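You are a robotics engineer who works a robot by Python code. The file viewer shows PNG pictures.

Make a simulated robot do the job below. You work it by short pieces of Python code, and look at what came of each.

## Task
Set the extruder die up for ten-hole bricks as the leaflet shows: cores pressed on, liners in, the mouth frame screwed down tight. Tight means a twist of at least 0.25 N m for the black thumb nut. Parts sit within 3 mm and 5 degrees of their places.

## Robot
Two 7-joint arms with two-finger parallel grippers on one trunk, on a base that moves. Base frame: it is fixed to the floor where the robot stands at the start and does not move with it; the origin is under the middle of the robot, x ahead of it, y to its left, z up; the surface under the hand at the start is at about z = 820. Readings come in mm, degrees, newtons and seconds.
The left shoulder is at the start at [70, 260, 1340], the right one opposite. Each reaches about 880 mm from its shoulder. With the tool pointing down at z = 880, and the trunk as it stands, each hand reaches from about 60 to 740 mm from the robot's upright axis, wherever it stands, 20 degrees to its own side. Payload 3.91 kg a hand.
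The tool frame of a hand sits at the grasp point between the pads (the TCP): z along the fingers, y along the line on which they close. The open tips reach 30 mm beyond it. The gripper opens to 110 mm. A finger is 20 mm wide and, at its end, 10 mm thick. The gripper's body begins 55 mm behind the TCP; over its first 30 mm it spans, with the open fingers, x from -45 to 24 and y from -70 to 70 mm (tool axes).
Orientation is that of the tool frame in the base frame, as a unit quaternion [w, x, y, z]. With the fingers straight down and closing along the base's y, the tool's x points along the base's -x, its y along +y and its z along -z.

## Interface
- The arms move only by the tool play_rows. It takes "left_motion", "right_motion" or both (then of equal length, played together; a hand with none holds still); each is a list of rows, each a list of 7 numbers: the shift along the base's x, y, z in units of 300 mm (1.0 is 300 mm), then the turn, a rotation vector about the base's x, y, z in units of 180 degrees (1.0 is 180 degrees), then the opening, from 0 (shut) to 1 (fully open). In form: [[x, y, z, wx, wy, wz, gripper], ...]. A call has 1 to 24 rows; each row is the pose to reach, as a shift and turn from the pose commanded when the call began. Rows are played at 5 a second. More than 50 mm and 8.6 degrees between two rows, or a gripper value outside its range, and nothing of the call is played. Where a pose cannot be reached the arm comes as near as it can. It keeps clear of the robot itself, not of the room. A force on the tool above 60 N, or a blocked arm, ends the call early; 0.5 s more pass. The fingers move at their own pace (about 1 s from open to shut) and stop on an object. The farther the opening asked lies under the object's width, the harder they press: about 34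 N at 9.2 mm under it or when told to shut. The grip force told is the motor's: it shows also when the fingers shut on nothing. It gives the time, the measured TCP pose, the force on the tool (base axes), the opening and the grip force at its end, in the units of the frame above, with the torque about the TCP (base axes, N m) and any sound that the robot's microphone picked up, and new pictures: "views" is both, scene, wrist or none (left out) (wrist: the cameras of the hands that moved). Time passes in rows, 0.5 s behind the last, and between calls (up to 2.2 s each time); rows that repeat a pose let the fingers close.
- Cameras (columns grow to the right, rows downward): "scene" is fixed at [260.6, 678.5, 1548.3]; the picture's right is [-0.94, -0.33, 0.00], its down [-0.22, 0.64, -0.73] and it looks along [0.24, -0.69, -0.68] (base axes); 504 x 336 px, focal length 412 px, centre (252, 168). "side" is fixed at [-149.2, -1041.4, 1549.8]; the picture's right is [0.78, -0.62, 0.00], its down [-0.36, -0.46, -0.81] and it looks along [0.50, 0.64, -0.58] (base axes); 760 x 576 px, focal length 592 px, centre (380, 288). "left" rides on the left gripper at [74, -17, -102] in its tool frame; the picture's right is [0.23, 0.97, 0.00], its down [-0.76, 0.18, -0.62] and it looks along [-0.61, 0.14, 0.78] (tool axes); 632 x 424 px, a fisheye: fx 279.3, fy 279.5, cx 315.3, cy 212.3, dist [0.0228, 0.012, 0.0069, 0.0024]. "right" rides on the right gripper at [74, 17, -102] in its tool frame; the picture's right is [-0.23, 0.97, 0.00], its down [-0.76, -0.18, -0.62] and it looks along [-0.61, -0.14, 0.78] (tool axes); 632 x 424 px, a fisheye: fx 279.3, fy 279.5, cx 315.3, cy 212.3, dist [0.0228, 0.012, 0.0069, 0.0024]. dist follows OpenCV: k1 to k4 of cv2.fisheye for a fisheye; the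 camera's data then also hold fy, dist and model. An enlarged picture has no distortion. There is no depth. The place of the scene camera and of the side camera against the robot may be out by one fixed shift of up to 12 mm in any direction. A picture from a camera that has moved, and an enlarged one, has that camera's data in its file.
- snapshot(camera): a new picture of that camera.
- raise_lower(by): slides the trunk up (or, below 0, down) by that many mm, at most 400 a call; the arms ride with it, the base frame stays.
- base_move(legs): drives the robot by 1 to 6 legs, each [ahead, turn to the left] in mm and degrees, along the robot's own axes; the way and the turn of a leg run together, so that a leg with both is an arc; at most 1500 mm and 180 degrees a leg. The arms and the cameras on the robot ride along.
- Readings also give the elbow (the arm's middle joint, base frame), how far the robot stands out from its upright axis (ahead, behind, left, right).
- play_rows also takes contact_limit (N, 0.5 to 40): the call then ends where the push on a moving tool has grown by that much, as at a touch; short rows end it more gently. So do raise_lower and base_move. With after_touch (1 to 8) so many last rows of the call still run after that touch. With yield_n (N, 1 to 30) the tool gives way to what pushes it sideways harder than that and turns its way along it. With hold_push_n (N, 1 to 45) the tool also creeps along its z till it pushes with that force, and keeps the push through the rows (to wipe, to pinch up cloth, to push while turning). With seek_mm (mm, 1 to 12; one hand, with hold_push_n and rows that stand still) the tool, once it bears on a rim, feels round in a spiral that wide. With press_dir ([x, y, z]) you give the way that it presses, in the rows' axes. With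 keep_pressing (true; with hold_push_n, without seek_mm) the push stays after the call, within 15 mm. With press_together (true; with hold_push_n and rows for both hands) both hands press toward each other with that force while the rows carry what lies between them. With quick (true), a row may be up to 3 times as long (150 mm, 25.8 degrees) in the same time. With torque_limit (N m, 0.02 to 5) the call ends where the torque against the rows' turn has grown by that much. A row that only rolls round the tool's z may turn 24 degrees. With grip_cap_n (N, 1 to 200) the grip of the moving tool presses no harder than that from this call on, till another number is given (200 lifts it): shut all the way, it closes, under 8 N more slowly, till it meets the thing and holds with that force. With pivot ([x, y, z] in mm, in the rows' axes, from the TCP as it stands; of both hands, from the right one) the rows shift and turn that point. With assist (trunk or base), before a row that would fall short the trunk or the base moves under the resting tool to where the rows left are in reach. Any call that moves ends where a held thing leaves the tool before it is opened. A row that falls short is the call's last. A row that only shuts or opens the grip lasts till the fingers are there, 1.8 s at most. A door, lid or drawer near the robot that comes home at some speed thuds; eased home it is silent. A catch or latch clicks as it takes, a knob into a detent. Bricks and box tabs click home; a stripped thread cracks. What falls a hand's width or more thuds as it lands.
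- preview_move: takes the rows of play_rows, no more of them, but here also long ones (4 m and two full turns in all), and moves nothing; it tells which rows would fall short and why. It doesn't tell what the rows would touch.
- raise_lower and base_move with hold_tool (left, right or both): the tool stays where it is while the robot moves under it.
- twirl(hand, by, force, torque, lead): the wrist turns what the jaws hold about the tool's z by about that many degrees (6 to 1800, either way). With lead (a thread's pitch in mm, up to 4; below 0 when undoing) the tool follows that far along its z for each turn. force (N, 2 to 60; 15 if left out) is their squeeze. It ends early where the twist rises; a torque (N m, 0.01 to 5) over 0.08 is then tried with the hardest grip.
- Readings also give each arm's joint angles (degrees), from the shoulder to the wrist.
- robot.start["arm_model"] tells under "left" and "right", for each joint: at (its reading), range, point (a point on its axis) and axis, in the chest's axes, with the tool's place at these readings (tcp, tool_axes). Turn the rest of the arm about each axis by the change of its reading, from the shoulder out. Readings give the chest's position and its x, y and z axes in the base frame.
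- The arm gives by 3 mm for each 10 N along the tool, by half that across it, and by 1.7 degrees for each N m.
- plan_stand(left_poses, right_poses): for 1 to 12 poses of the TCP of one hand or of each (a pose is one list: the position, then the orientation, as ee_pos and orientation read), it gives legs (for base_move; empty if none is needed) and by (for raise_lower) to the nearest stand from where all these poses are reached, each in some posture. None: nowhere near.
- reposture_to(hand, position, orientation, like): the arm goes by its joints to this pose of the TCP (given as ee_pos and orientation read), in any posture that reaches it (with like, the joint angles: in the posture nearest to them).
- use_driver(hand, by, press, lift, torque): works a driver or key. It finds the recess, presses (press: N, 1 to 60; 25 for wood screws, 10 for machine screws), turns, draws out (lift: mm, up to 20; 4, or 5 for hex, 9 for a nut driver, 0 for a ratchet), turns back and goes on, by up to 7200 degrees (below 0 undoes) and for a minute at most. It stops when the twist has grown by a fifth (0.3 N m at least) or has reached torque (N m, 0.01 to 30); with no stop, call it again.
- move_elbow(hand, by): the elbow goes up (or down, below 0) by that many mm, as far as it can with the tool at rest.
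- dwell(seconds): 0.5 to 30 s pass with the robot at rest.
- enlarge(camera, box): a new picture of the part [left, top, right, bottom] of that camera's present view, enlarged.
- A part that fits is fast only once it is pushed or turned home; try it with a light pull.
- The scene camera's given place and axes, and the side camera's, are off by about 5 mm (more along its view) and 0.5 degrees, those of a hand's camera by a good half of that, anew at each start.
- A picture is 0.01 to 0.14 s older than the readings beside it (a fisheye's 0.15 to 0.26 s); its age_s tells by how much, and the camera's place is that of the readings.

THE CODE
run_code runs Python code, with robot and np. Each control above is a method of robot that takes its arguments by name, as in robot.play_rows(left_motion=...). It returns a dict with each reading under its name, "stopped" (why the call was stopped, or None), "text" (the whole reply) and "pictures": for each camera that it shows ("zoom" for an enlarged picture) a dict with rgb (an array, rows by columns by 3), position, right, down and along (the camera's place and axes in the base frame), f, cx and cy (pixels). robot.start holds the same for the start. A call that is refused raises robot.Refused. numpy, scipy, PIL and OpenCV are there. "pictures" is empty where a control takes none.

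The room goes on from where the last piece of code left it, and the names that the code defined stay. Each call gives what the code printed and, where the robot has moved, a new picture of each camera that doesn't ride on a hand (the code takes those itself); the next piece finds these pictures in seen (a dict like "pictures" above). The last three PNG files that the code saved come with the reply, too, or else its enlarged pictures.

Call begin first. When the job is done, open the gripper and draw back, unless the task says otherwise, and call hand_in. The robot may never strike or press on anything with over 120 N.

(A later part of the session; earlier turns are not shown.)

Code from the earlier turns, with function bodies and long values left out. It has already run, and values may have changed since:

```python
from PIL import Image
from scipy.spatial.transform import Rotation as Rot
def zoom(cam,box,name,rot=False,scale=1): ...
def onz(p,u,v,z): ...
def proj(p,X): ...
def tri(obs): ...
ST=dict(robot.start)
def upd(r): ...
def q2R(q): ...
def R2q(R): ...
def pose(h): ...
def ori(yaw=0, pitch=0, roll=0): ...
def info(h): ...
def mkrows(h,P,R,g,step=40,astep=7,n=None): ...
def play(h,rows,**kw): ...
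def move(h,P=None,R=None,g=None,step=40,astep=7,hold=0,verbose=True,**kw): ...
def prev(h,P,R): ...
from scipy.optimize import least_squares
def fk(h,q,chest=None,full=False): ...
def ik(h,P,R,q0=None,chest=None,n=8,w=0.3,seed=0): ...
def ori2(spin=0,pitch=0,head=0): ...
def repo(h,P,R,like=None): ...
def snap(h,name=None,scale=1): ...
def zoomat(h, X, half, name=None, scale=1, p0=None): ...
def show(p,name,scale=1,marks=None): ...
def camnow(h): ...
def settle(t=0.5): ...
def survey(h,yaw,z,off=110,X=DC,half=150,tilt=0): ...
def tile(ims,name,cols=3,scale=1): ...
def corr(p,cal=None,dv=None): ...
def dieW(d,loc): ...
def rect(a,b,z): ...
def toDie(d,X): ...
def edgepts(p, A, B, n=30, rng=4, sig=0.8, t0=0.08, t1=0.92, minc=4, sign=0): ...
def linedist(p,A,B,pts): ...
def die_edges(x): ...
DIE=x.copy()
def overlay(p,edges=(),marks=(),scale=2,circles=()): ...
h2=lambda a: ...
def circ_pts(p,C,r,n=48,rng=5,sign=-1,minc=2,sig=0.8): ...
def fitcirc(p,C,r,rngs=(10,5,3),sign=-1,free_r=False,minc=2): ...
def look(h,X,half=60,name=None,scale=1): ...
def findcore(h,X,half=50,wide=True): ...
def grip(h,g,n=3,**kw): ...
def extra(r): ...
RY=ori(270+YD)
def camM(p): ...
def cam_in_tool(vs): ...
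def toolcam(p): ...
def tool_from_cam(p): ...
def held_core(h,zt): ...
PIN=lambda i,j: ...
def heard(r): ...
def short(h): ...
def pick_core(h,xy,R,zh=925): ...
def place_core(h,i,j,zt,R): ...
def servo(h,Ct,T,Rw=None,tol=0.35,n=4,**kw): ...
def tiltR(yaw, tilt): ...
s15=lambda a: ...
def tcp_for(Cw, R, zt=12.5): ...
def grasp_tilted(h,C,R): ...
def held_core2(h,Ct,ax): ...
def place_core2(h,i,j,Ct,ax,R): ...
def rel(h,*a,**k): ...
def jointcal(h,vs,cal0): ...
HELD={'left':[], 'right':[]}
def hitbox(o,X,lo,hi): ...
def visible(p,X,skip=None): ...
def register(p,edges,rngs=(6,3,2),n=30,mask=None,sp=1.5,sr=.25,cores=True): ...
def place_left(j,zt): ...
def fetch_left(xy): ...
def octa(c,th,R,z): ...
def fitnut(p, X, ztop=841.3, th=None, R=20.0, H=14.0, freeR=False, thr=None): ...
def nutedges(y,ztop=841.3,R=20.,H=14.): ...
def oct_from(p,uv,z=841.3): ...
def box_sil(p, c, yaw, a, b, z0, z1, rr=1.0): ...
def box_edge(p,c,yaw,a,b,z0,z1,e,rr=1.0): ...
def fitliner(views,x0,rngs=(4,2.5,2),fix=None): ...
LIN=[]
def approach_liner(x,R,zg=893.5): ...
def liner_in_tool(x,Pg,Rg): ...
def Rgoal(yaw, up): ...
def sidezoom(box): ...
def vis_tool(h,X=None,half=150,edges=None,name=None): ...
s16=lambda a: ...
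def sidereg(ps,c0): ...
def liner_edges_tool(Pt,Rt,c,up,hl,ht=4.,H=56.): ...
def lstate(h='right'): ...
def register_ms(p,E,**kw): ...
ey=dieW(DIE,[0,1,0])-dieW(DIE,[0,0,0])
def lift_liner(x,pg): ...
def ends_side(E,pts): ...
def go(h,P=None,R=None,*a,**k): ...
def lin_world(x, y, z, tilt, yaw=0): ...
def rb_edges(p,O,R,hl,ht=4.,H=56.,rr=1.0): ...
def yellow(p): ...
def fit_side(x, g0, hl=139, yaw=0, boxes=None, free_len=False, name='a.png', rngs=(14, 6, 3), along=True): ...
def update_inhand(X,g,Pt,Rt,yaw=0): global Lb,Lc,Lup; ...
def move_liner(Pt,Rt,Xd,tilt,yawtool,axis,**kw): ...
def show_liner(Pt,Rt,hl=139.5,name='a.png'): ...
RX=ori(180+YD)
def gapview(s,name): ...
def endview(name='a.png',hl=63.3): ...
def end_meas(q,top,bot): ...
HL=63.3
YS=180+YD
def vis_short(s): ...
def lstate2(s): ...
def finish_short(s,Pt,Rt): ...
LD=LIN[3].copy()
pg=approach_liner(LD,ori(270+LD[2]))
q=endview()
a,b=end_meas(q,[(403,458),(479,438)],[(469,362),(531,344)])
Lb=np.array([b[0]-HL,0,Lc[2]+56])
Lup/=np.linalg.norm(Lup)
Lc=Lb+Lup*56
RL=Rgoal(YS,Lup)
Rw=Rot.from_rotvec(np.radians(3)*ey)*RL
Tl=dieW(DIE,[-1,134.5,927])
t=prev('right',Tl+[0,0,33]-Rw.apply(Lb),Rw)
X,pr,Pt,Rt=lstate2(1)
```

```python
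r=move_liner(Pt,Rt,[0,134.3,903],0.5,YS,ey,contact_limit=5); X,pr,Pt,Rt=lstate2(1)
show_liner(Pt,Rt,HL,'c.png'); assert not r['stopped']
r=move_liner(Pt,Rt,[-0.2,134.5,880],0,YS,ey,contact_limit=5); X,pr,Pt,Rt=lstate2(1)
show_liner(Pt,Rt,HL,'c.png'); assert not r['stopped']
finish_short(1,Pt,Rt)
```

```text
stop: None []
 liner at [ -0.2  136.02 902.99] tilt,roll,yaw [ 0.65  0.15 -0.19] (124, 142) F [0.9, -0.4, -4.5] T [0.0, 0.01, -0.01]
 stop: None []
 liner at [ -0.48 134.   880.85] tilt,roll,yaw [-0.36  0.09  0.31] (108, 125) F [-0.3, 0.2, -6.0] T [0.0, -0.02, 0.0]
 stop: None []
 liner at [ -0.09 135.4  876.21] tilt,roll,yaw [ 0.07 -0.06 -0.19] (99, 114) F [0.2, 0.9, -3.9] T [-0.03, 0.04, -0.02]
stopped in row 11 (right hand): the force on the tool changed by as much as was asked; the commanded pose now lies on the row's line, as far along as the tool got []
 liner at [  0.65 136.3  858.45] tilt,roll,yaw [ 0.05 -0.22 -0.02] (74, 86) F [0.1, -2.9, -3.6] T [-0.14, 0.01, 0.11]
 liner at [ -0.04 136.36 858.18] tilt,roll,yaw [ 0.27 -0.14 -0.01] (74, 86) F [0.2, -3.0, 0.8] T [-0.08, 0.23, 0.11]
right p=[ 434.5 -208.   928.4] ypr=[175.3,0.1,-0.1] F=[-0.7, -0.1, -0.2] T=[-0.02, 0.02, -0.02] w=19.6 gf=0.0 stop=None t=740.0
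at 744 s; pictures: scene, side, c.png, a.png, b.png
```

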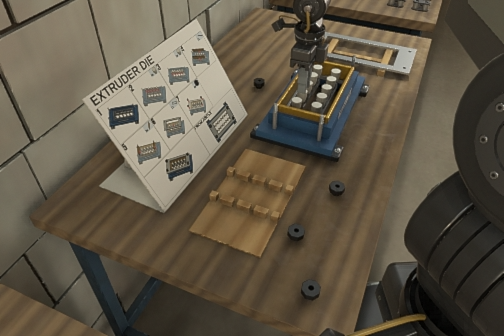

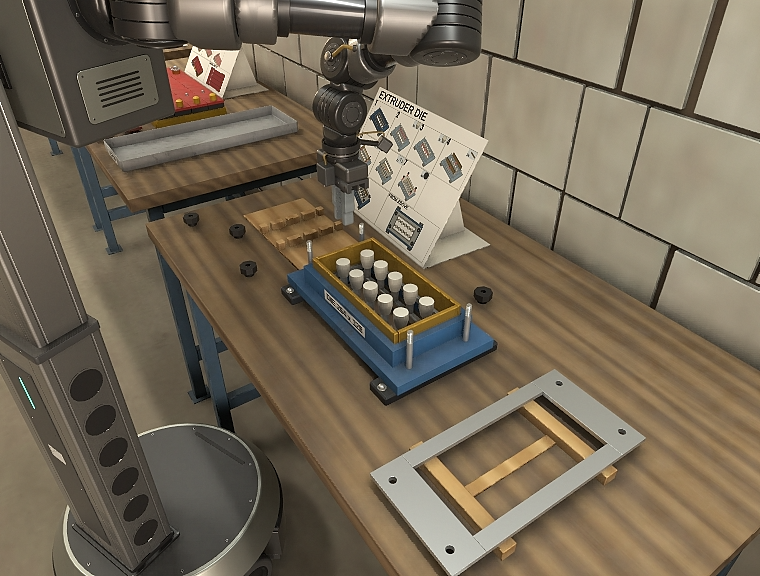

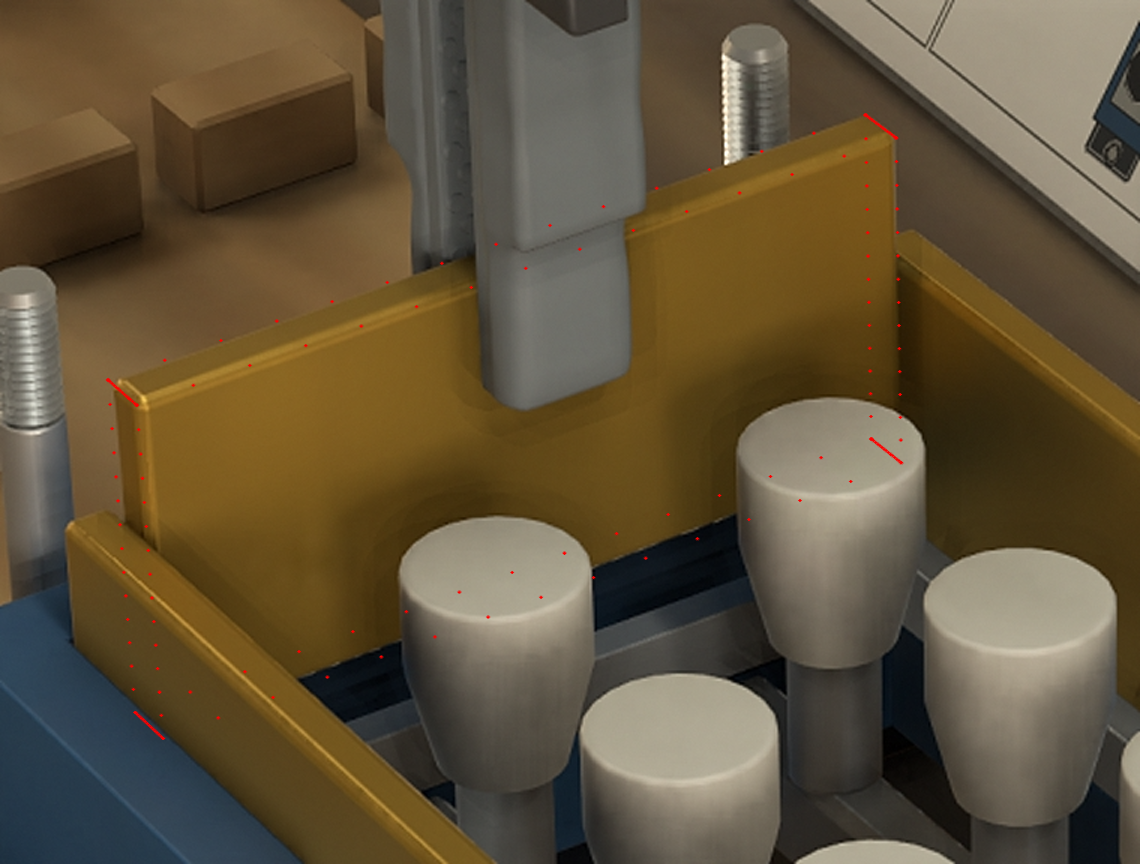

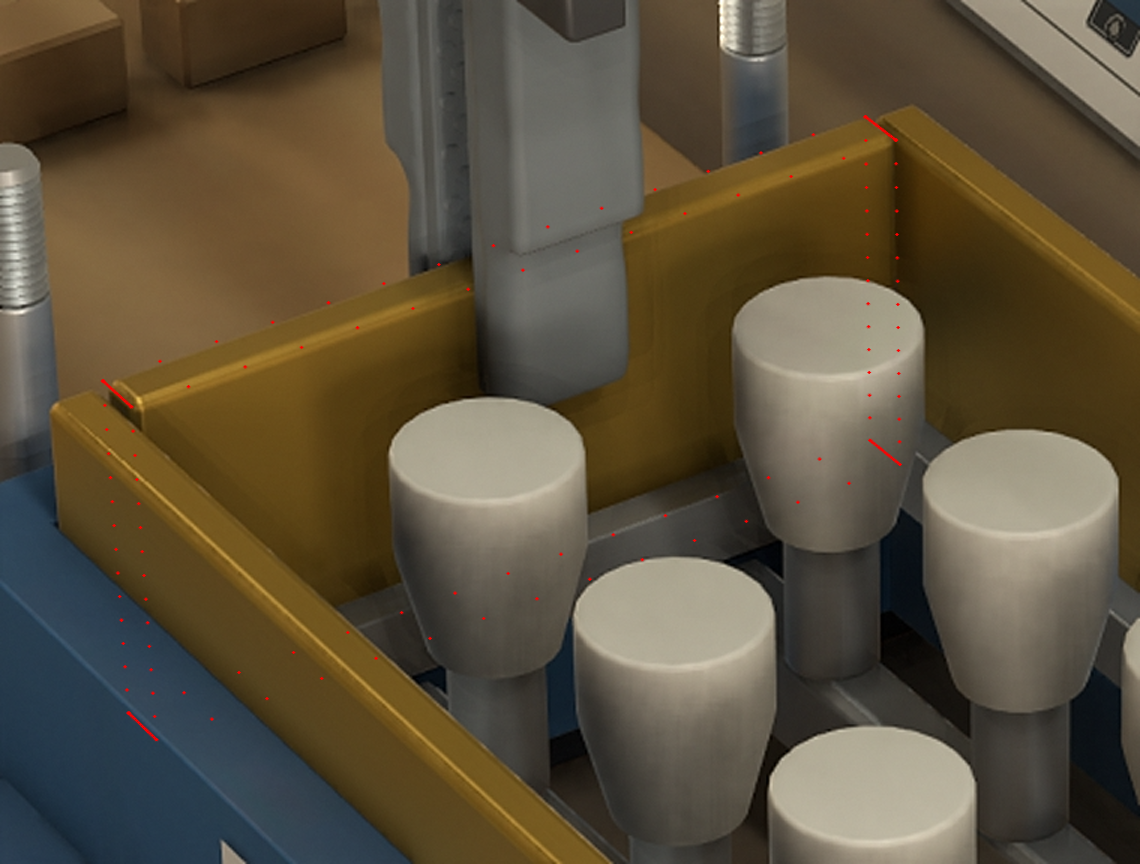

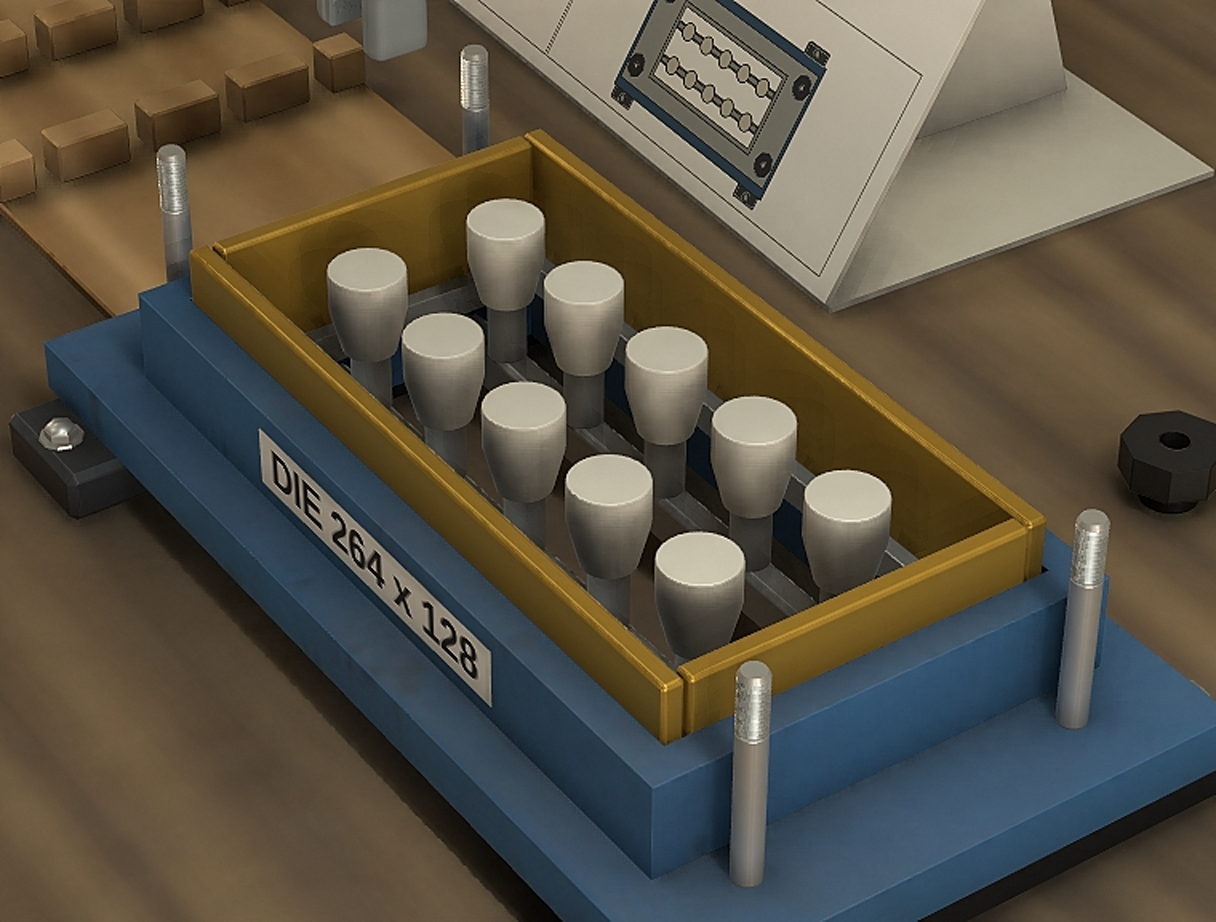

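```python
go('right',[440,-330,1040],RX,g=.8,verbose=False)
FV=[]
for P,yaw in [([400,-560,1100],270),([380,-650,1080],180)]:
    t=prev('right',P,ori(yaw)); print(t)
    if 'every' not in t: continue
    go('right',P,ori(yaw)); settle(); FV.append(look('right',[350,-722,845],170)); pf=camnow('right')
show(pf,'b.png',1.5); tile([v['rgb'] for v in FV],'a.png',cols=2,scale=1.5)
zoom('side',[360,360,660,576],'c.png',scale=1.6)
```

```text
every row is in reach
right p=[ 402.9 -560.6 1100.2] ypr=[-90.3,-0.2,-0.1] F=[0.2, 0.0, 0.2] T=[-0.01, -0.01, -0.03] w=88.4 gf=0.1 stop=None t=749.9
every row is in reach
right p=[ 380.  -649.8 1081.6] ypr=[-179.7,0.1,-0.1] F=[0.7, -1.1, 0.4] T=[0.0, 0.03, -0.04] w=88.4 gf=0.1 stop=None t=753.8
at 754 s; pictures: scene, side, b.png, a.png, c.png
```

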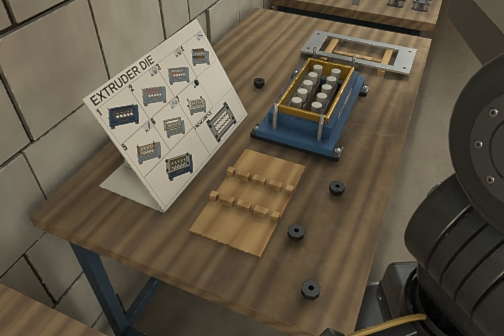

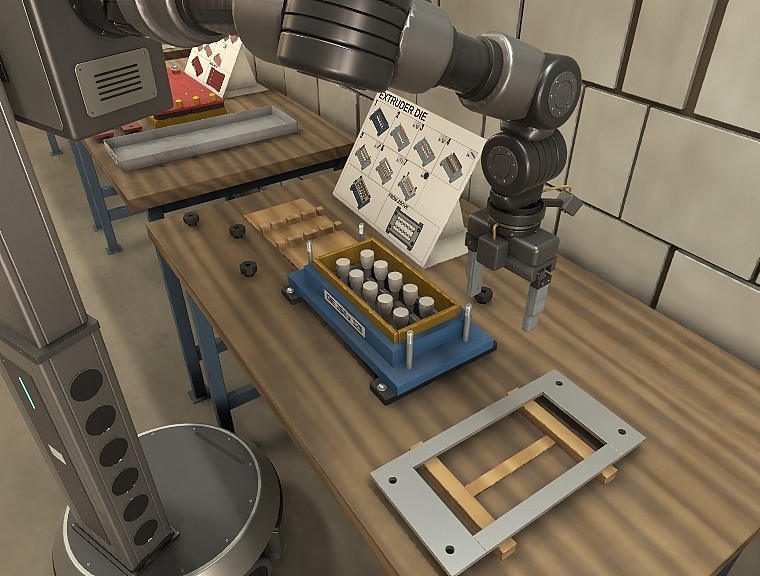

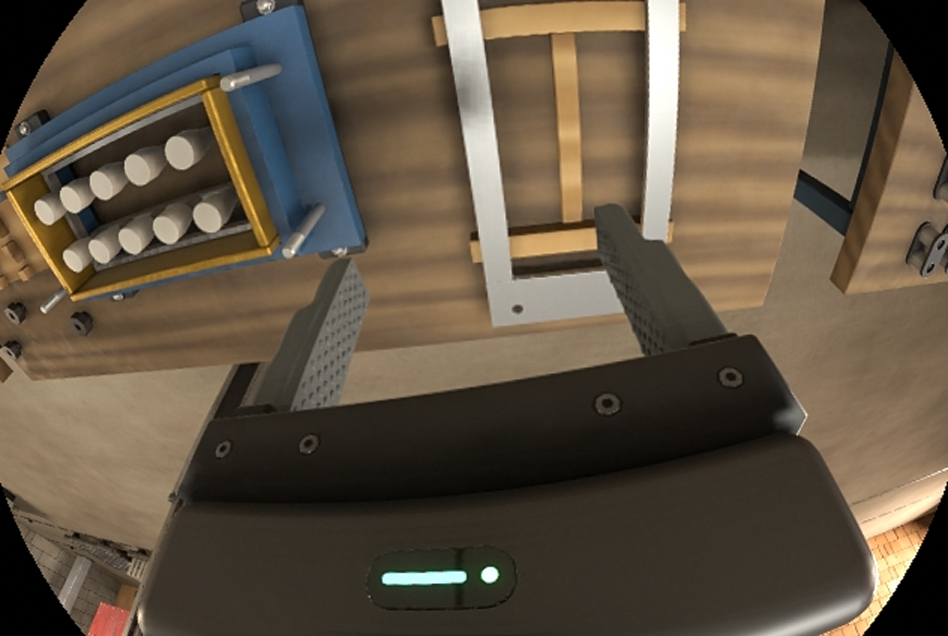

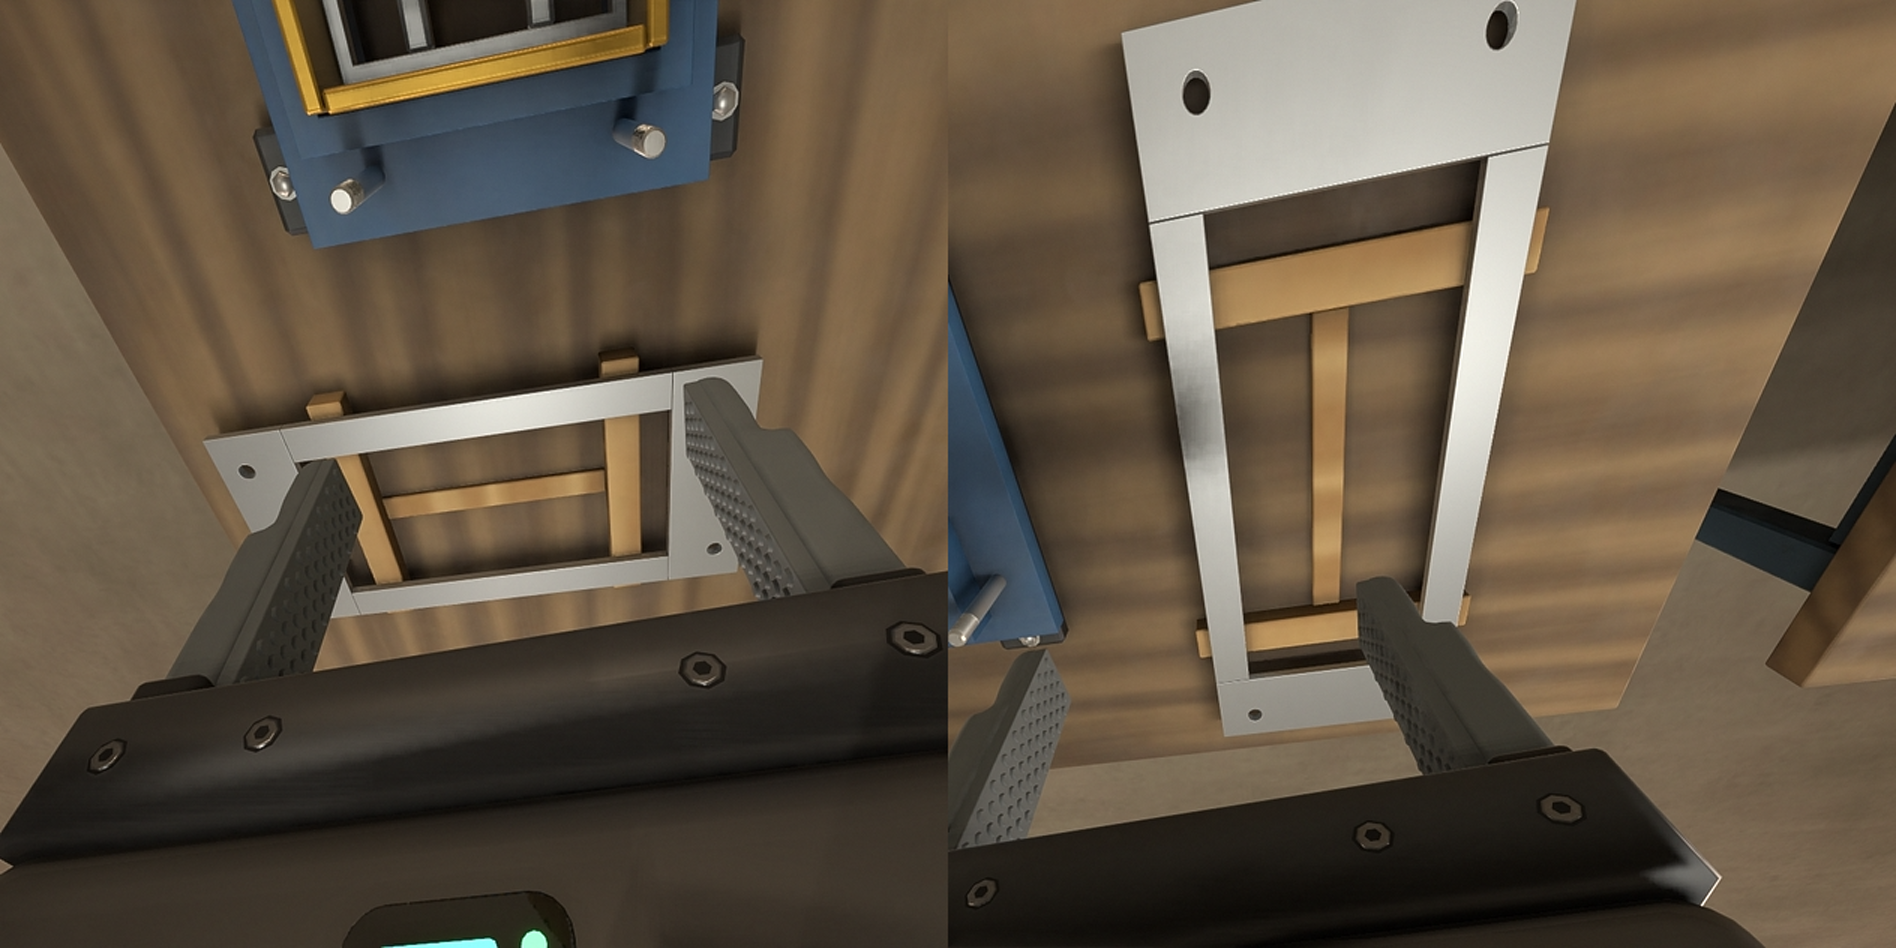

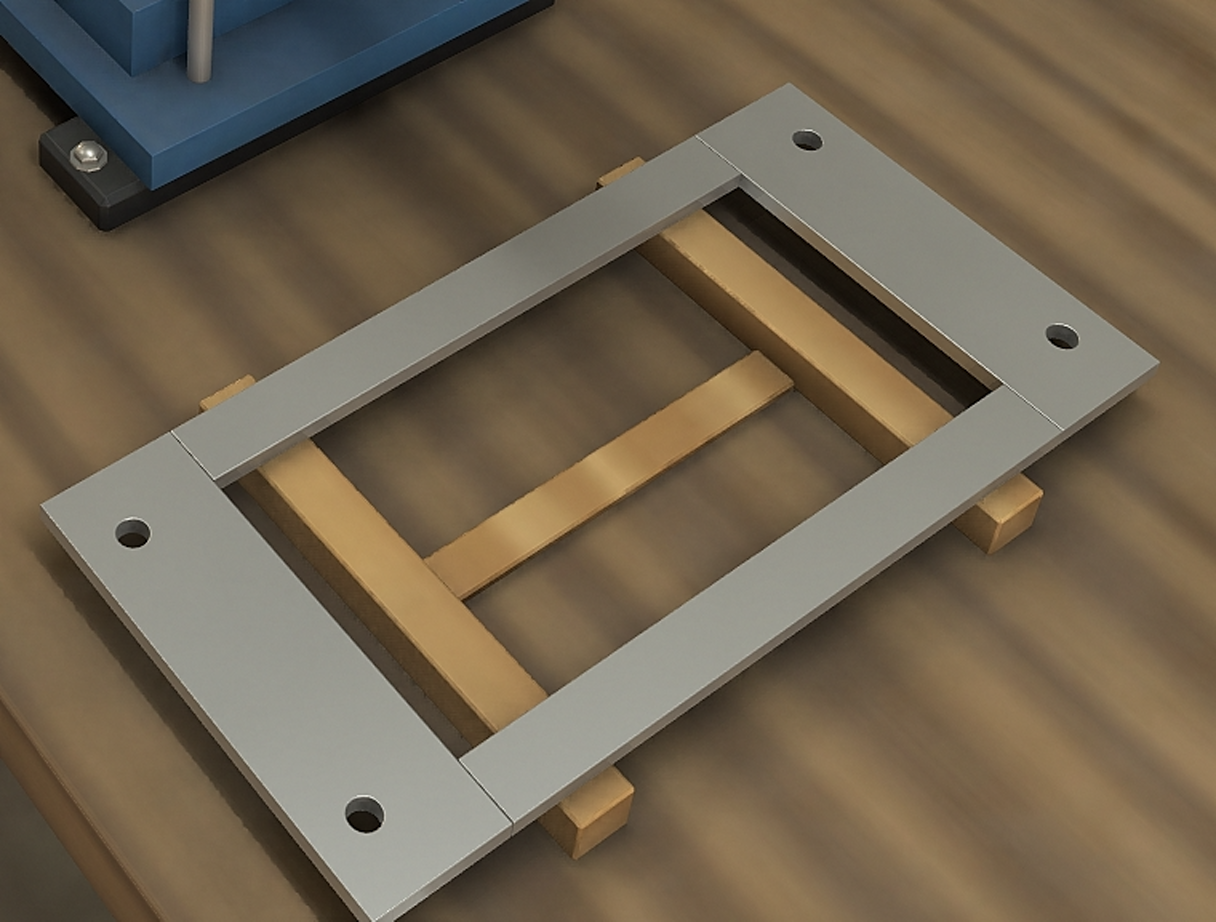

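```python
A_,B_=FV
for n,a,b in [('corner NL',(204,439),(276,737)),('corner FL',(762,360),(174,32)),('hole NL',(246,471),(307,714)),('hole FR',(714,548),(553,24)),('inner FR',(668,551),(540,156))]:
    print(n,tri([(A_,*s15(a)),(B_,*s15(b))]))
def frame_edges(f):
    # f: cx,cy,yaw(of frame's short axis, as the die), a, b, z, ia, ib
    E=[]
    for a,b in((f[3],f[4]),(f[6],f[7])):
        c=dieW(f,rect(a,b,f[5])); E+=[(c[k],c[(k+1)%4]) for k in range(4)]
    return E
print('table corner',onz(B_,*s15((1618-948,706)),820),'edge',onz(B_,*s15((1080-948,770)),820),'next table',onz(B_,*s15((1801-948,686)),820))
```

```text
corner NL (array([ 172.89, -623.74,  845.75]), array([0.16, 0.16]))
corner FL (array([ 546.67, -655.51,  845.75]), array([0.36, 0.36]))
hole NL (array([ 188.79, -653.75,  844.32]), array([1.19, 1.19]))
hole FR (array([ 514.82, -804.22,  846.13]), array([0.45, 0.45]))
inner FR (array([ 479.7 , -807.26,  836.62]), array([0.43, 0.43]))
table corner [ 108.27 -966.28  820.  ] edge [ 141.26 -475.79  820.  ] next table [   96.33 -1113.7    820.  ]
at 754 s; pictures: none, as the robot has not moved
```

```python
def fitframe(views,f0,rngs=(6,3,2),fixed_dims=False):
    f=np.array(f0,float); n=len(views); D=np.zeros((n,3))
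    def sh(p,d): q=dict(p); q['position']=p['position']+d; return q
    for rng in rngs:
        OB=[]
        for k,p in enumerate(views):
            q=sh(p,D[k])
            for e,(A,B) in enumerate(frame_edges(f)):
                pts=edgepts(q,A,B,n=30,rng=rng,minc=8)
                if '_g' in q: p['_g']=q['_g']
                if len(pts)>2:
                    pts=pts[visible(q,np.array([onz(q,u,v,f[5]) for u,v in pts]))]
                    if len(pts)>2: OB.append((k,e,pts))
        def res(y):
            E=frame_edges(y); Dd=y[8:].reshape(n,3)
            return np.r_[np.concatenate([linedist(sh(views[k],Dd[k]),*E[e],pts) for k,e,pts in OB]),(Dd/.6).ravel(),(y[3:8]-np.array(f0[3:8]))*(30 if fixed_dims else 0)]
        o=least_squares(res,np.r_[f,D.ravel()],loss='cauchy',f_scale=.5); f=o.x[:8]; D=o.x[8:].reshape(n,3)
    return f,D,(np.abs(o.fun)<.6).mean()
for v in FV: v['w']=88.4
FR,D,fr=fitframe(FV,[352,-727,85.14,88,187.6,845.8,68,136]); print(FR,D,fr)
Image.fromarray(overlay(FV[1],frame_edges(FR),circles=[(dieW(FR,[a*62,b*168.7,FR[5]]),6) for a in(-1,1) for b in(-1,1)],scale=1.5)).save('a.png')
def chestat(x,y,hd,z): return (np.array([x,y,z]),Rot.from_euler('z',hd,degrees=True).as_matrix())
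QL=[100,40,-120,110,-65,0,0]; QR=[100,40,-120,110,-65,0,0]
def hands(c,ang,z,camL=0,camR=0,r=162):
    # ang: direction from the centre to the left hand's end
    u=np.array([np.cos(np.radians(ang)),np.sin(np.radians(ang)),0]); C=np.array([c[0],c[1],z])
    return (C+r*u,ori(ang+90+camL)),(C-r*u,ori(ang+90+camR))
for bx,by,hd,cz in [(-60,-540,-5,1350),(-100,-560,-5,1330),(-60,-600,-20,1350),(-100,-540,-20,1330)]:
    print('stand',bx,by,hd,cz)
    for c,ang,z in [(FR,175.1,870),(FR,175.1,1000),([390,-560],130,1000),(DIE,85.4,1000),(DIE,85.4,944)]:
        o=[]
        for h,(P,R),q0 in zip(('left','right'),hands(c,ang,z),(QL,QR)):
            s=ik(h,P,R,q0=q0,chest=chestat(bx,by,hd,cz),n=1); o.append((s[0][0].round(),round(s[0][1])) if s else None)
        print('  ',ang,z,o)
```

```text
[ 352.71 -728.96   85.32   90.    187.87  846.38   64.2   132.18] [[ 1.24  0.02 -0.07]
 [-0.07 -0.02  1.3 ]] 0.9853801169590644
stand -60 -540 -5 1350
   175.1 870 [None, (array([  76.,    9., -114.,   57.,  -61.,    2., -128.]), 23)]
   175.1 1000 [None, (array([  94.,   12., -119.,   76.,  -64.,   10., -115.]), 20)]
   130 1000 [(array([  96.,   12., -121.,  134.,  -63.,  -16.,   72.]), 10), (array([  94.,    7., -118.,   79.,  -64.,    9.,  -62.]), 20)]
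   85.4 1000 [(array([  96.,   55., -118.,  107.,  -67.,   -3.,  -39.]), 17), (array([  93.,  -14., -114.,   80.,  -66.,    7.,    4.]), 9)]
   85.4 944 [(array([  84.,   54., -112.,  101.,  -64.,   -8.,  -43.]), 20), (array([  84.,  -15., -114.,   73.,  -67.,    1.,   -2.]), 8)]
stand -100 -560 -5 1330
   175.1 870 [(array([  68.,  -23., -109.,   81.,  -77.,  -19.,  106.]), 0), (array([  78.,   -0., -119.,   41.,  -62.,   13., -133.]), 22)]
   175.1 1000 [None, (array([  95.,    5., -121.,   62.,  -64.,   19., -120.]), 20)]
   130 1000 [(array([  99.,   19., -120.,  130.,  -63.,  -10.,   62.]), 14), (array([  95.,    0., -119.,   65.,  -65.,   17.,  -68.]), 19)]
   85.4 1000 [(array([  99.,   53., -119.,   98.,  -68.,    3.,  -46.]), 16), (array([  94.,  -19., -115.,   66.,  -67.,   14.,   -4.]), 4)]
   85.4 944 [(array([  88.,   52., -114.,   93.,  -65.,   -2.,  -49.]), 19), (array([  86.,  -20., -114.,   58.,  -69.,    8.,  -10.]), 3)]
stand -60 -600 -20 1350
   175.1 870 [(array([  71.,  -12., -120.,  105.,  -70.,  -25.,  132.]), 11), None]
   175.1 1000 [(array([  93.,  -16., -113.,  122.,  -68.,  -10.,  150.]), 7), (array([  91.,  -22., -128.,   41.,  -63.,   28., -125.]), 1)]
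   130 1000 [None, None]
   85.4 1000 [(array([ 73.,  88., -91., 112., -73.,  -7., -52.]), 11), None]
   85.4 944 [(array([ 61.,  85., -89., 107., -63., -10., -55.]), 21), None]
stand -100 -540 -20 1330
   175.1 870 [(array([  74.,  -15., -115.,   93.,  -69.,  -16.,  123.]), 8), None]
   175.1 1000 [(array([  97.,  -16., -111.,  108.,  -67.,   -1.,  138.]), 7), None]
   130 1000 [(array([ 100.,   29., -125.,  143.,  -64.,  -18.,   77.]), 1), None]
   85.4 1000 [(array([ 100.,   77., -117.,  111.,  -73.,   -4.,  -42.]), 11), None]
   85.4 944 [(array([  82.,   75., -107.,  106.,  -67.,   -8.,  -45.]), 17), None]
at 754 s; pictures: a.png
```

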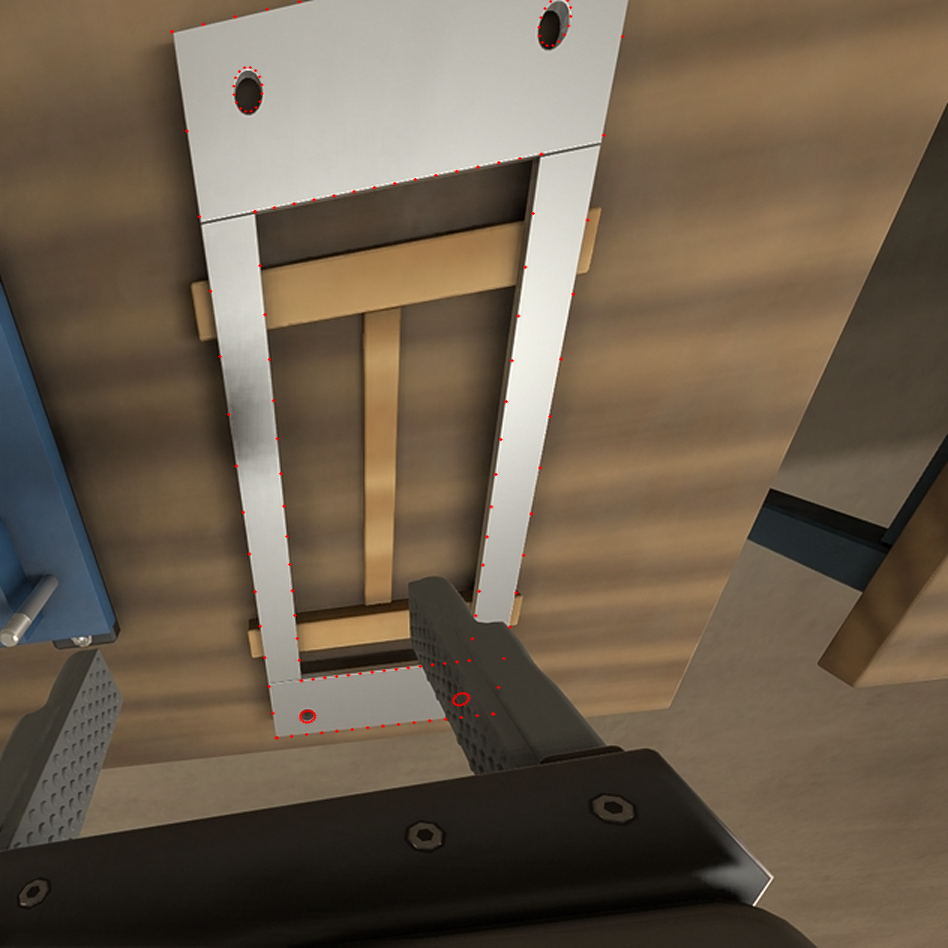

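```python
def hands(c,ang,z,r=160):
    u=np.array([np.cos(np.radians(ang)),np.sin(np.radians(ang)),0]); C=np.array([c[0],c[1],z])
    return (C+r*u,ori(ang+90)),(C-r*u,ori(ang+90))
for bx,by,h1,h2,cz in [(-30,-530,-50,15,1370),(-40,-540,-45,15,1370),(-50,-520,-45,10,1350)]:
    print('stand',bx,by,h1,h2,cz)
    for c,ang,z,hd in [(FR,-4.7,870,h1),(FR,-4.7,990,h1),(DIE,85.4,990,h2),(DIE,85.4,944,h2)]:
        o=[]
        for h,(P,R),q0 in zip(('left','right'),hands(c,ang,z),(QL,QR)):
            s=ik(h,P,R,q0=q0,chest=chestat(bx,by,hd,cz),n=1); o.append((s[0][0].round(),round(s[0][1]),s[0][2].round()) if s else None)
        print('  ',ang,z,o)
print(ST['robot x, y, heading'],ST['chest position'],info('left'))
```

```text
stand -30 -530 -50 15 1370
   -4.7 870 [(array([  71.,   32., -107.,   82.,  -61.,  -12.,  -86.]), 23, array([ 552., -543., 1253.])), (array([  67.,  -14., -118.,   95.,  -70.,  -24.,   65.]), 9, array([ 116., -923., 1215.]))]
   -4.7 990 [(array([  91.,   35., -116.,   98.,  -64.,   -3.,  -72.]), 20, array([ 573., -541., 1360.])), (array([  88.,  -18., -114.,  113.,  -69.,  -11.,   83.]), 5, array([ 151., -928., 1345.]))]
   85.4 990 [(array([  91.,   24., -117.,   91.,  -64.,    0.,  -43.]), 20, array([ 280.,  -42., 1360.])), (array([  92.,    9., -118.,  108.,  -63.,   -7.,   27.]), 21, array([ 479., -698., 1366.]))]
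   85.4 944 [(array([  84.,   24., -114.,   85.,  -63.,   -4.,  -48.]), 21, array([ 279.,  -47., 1318.])), (array([  84.,    9., -118.,  103.,  -63.,  -11.,   22.]), 21, array([ 475., -699., 1319.]))]
stand -40 -540 -45 15 1370
   -4.7 870 [(array([  72.,   26., -108.,   76.,  -61.,   -9.,  -90.]), 23, array([ 528., -540., 1252.])), (array([  67.,  -13., -118.,   97.,  -70.,  -24.,   70.]), 10, array([ 136., -929., 1217.]))]
   -4.7 990 [(array([  91.,   29., -117.,   93.,  -64.,   -1.,  -76.]), 20, array([ 550., -535., 1360.])), (array([  88.,  -16., -115.,  114.,  -68.,  -11.,   88.]), 7, array([ 171., -930., 1347.]))]
   85.4 990 [(array([  90.,   24., -117.,   87.,  -64.,    2.,  -46.]), 20, array([ 270.,  -52., 1359.])), (array([  92.,    8., -118.,  105.,  -63.,   -5.,   25.]), 21, array([ 468., -701., 1366.]))]
   85.4 944 [(array([  84.,   24., -114.,   82.,  -63.,   -2.,  -51.]), 21, array([ 270.,  -57., 1318.])), (array([  84.,    8., -117.,   99.,  -63.,  -10.,   20.]), 21, array([ 464., -702., 1319.]))]
stand -50 -520 -45 10 1350
   -4.7 870 [(array([  75.,   24., -110.,   73.,  -62.,   -6.,  -90.]), 22, array([ 516., -537., 1250.])), (array([  72.,  -11., -118.,   99.,  -68.,  -21.,   70.]), 12, array([ 130., -924., 1223.]))]
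   -4.7 990 [(array([  93.,   27., -117.,   89.,  -64.,    3.,  -77.]), 20, array([ 534., -530., 1357.])), (array([  93.,  -14., -114.,  115.,  -66.,   -8.,   86.]), 9, array([ 154., -925., 1354.]))]
   85.4 990 [(array([  94.,   29., -117.,   94.,  -64.,    1.,  -40.]), 20, array([ 285.,  -35., 1358.])), (array([  94.,    6., -117.,  103.,  -63.,   -1.,   20.]), 21, array([ 439., -708., 1365.]))]
   85.4 944 [(array([  87.,   29., -115.,   89.,  -63.,   -3.,  -44.]), 21, array([ 286.,  -38., 1317.])), (array([  87.,    6., -117.,   98.,  -63.,   -6.,   16.]), 21, array([ 438., -708., 1319.]))]
[0.6, -0.2, 17.0] [0.5, -0.7, 1415.9] left p=[ 186.9  512.9 1175.7] ypr=[-157.5,-0.2,-0.2] F=[0.2, 0.6, 0.1] T=[-0.01, 0.03, -0.03] w=60.3 gf=0.1 stop=None t=754.3
at 754 s; pictures: none, as the robot has not moved
```

```python
go('right',[470,-330,1080],ori(180))
r=upd(robot.raise_lower(by=-45)); settle(); print(ST['right_elbow'],ST['left_elbow'],ST['stands out'],ST['chest position'])
r=upd(robot.base_move(legs=[[0,-111]])); settle(); print(ST['robot x, y, heading'],ST['chest position'],ST['chest axes'][0],extra(r))
hd=lambda: np.degrees(np.arctan2(ST['chest axes'][0][1],ST['chest axes'][0][0]))
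print(hd())
pf=camnow('right'); show(pf,'a.png'); pf=camnow('left'); show(pf,'b.png')
```

```text
right p=[ 469.2 -330.8 1079.1] ypr=[179.9,0.2,0.1] F=[-0.6, -0.5, 0.9] T=[0.02, 0.01, -0.01] w=88.4 gf=0.0 stop=None t=757.5
[366.7, -533.4, 1349.0] [-5.9, 643.7, 1435.3] [444.0, 284.0, 692.0, 690.0] [0.3, 0.5, 1371.6]
[4.1, 0.6, -92.3] [1.3, 0.3, 1371.7] [-0.0404, -0.9992, -0.0001] []
-92.31534163687004
at 765 s; pictures: scene, side, a.png, b.png
```

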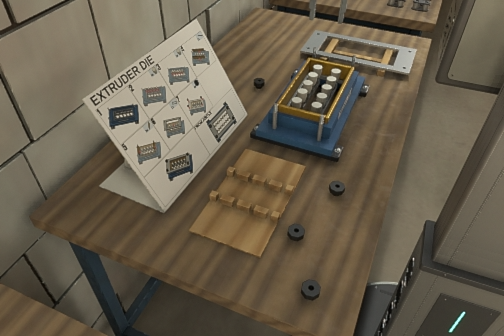

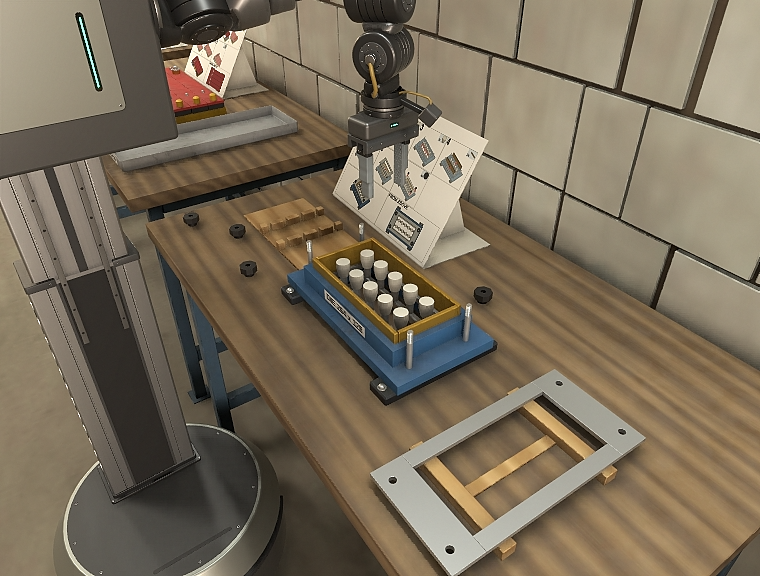

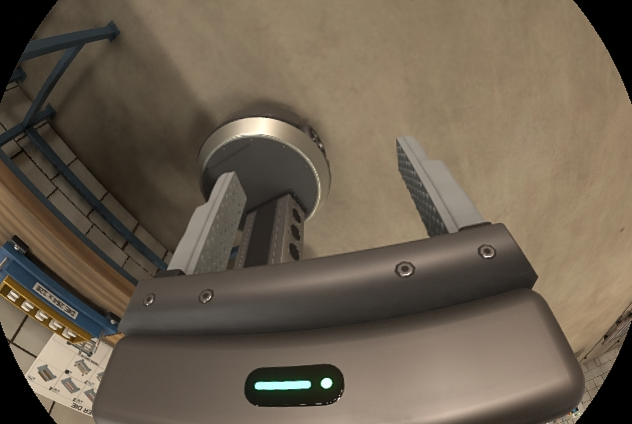

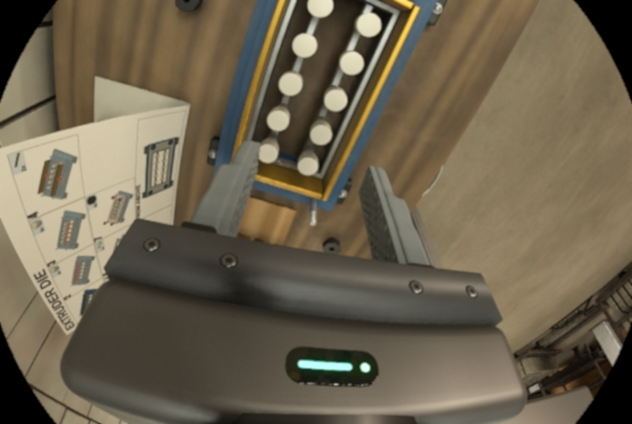

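```python
pf=camnow('right'); print('leg',onz(pf,113,30,0))
r=upd(robot.base_move(legs=[[0,-2.3]])); settle(); print(hd())
r=upd(robot.base_move(legs=[[530,0]])); settle(); print(ST['chest position'],hd(),extra(r))
r=upd(robot.base_move(legs=[[0,-42-hd()]])); settle(); print(ST['chest position'],hd(),extra(r))
print(info('left'),info('right'),sep='\n'); print(ST['right_elbow'])
```

```text
leg [ 165.89 -916.89    0.  ]
-94.64040263839135
[-48.3, -528.0, 1370.4] -96.03269714035395 []
[-47.7, -528.1, 1370.7] -43.054944915988976 []
left p=[ 487.  -434.3 1130.8] ypr=[142.3,-0.2,-0.2] F=[0.8, 0.2, -0.6] T=[0.0, 0.02, 0.03] w=60.3 gf=0.0 stop=None t=773.4
right p=[ -102.7 -1099.2  1034.6] ypr=[119.7,0.3,0.0] F=[0.2, -0.3, 0.3] T=[0.01, 0.02, 0.01] w=88.4 gf=0.1 stop=None t=773.4
[-331.6, -1115.1, 1348.6]
at 773 s; pictures: scene, side
```

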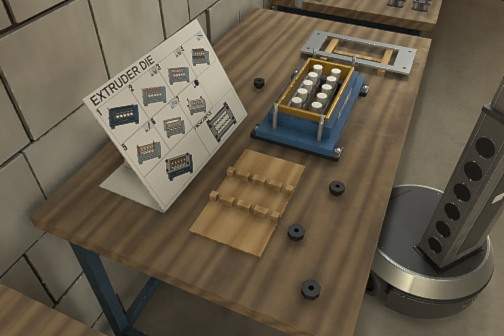

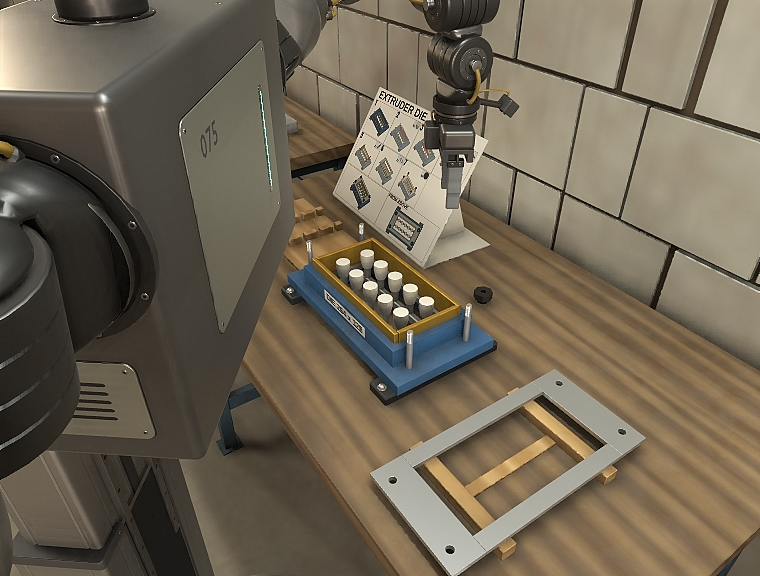

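```python
print('batten',toDie(FR,onz(FV[1],*s15((1330-948,247)),840)),toDie(FR,onz(FV[1],*s15((1330-948,310)),840)),toDie(FR,onz(FV[1],*s15((1300-948,642)),840)))
RF=ori(FR[2])
GP={'left':dieW(FR,[0,-160,0]),'right':dieW(FR,[0,160,0])}
for h in('left','right'):
    print(h,prev(h,GP[h]+[0,0,1000],RF))
go('left',[510,-600,1050],RF,g=.63); go('left',GP['left']+[0,0,960],RF); print(ST['left_joint angles'])
go('right',[120,-900,1010],RF,g=.63); print(ST['right_joint angles'])
print(prev('right',GP['right']+[0,0,960],RF),prev('right',GP['right']+[0,0,868],RF))
go('right',GP['right']+[0,0,960],RF); print(ST['right_joint angles'])
def vis_frame(h,f=None,name=None):
    f=FR if f is None else f
    P,R=pose(h); p=look(h,P+R.apply([35,0,40]),150); E=frame_edges(f)
    pr,dv,ni,nn=register(p,E,rngs=(16,8,4,2),n=80,cores=False,sp=2.5); Pt,Rt=tool_from_cam(pr)
    if name: Image.fromarray(overlay(pr,E,circles=[(dieW(f,[a*62,b*168.7,f[5]]),6) for a in(-1,1) for b in(-1,1)],scale=1.5)).save(name)
    print(' ',h,'tcp in frame',toDie(f,Pt),'dv',dv,ni,nn); return Pt,Rt,pr
vis_frame('left',name='a.png'); vis_frame('right',name='b.png')
```

```text
batten [   3.91 -111.69  840.  ] [  3.53 -87.41 840.  ] [ 22.91 107.48 840.  ]
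left every row is in reach
right every row is in reach
left p=[ 509.2 -601.4 1050.4] ypr=[85.4,-0.2,-0.2] F=[-0.4, -0.9, 0.9] T=[0.02, 0.02, -0.03] w=69.0 gf=0.0 stop=None t=776.4
left p=[ 514.8 -743.3  958.8] ypr=[85.4,0.1,0.1] F=[-0.2, 0.1, -0.2] T=[0.02, 0.03, 0.03] w=69.0 gf=0.0 stop=None t=778.5
[89.2, 23.0, -121.3, 83.6, -58.5, 2.6, -80.0]
right p=[ 121.  -900.1 1009.7] ypr=[85.5,-0.1,0.2] F=[0.2, -0.2, 0.5] T=[-0.01, 0.01, -0.01] w=69.6 gf=0.0 stop=None t=781.1
[90.1, 20.7, -113.1, 126.5, -71.4, -13.2, 65.0]
every row is in reach every row is in reach
right p=[ 189.7 -714.7  960.4] ypr=[85.1,-0.0,0.0] F=[0.4, -0.5, -1.2] T=[-0.04, -0.01, 0.0] w=69.6 gf=0.1 stop=None t=783.4
[82.5, -12.4, -115.1, 111.3, -70.5, -15.2, 84.5]
  left tcp in frame [  -0.81 -164.2   958.6 ] dv [-1.29  0.05 -0.38 -0.11  0.01  0.26] 314 324
  right tcp in frame [  2.1  161.79 961.95] dv [-1.53  0.57  0.06  0.02  0.   -0.03] 312 316
at 783 s; pictures: scene, side, a.png, b.png
```

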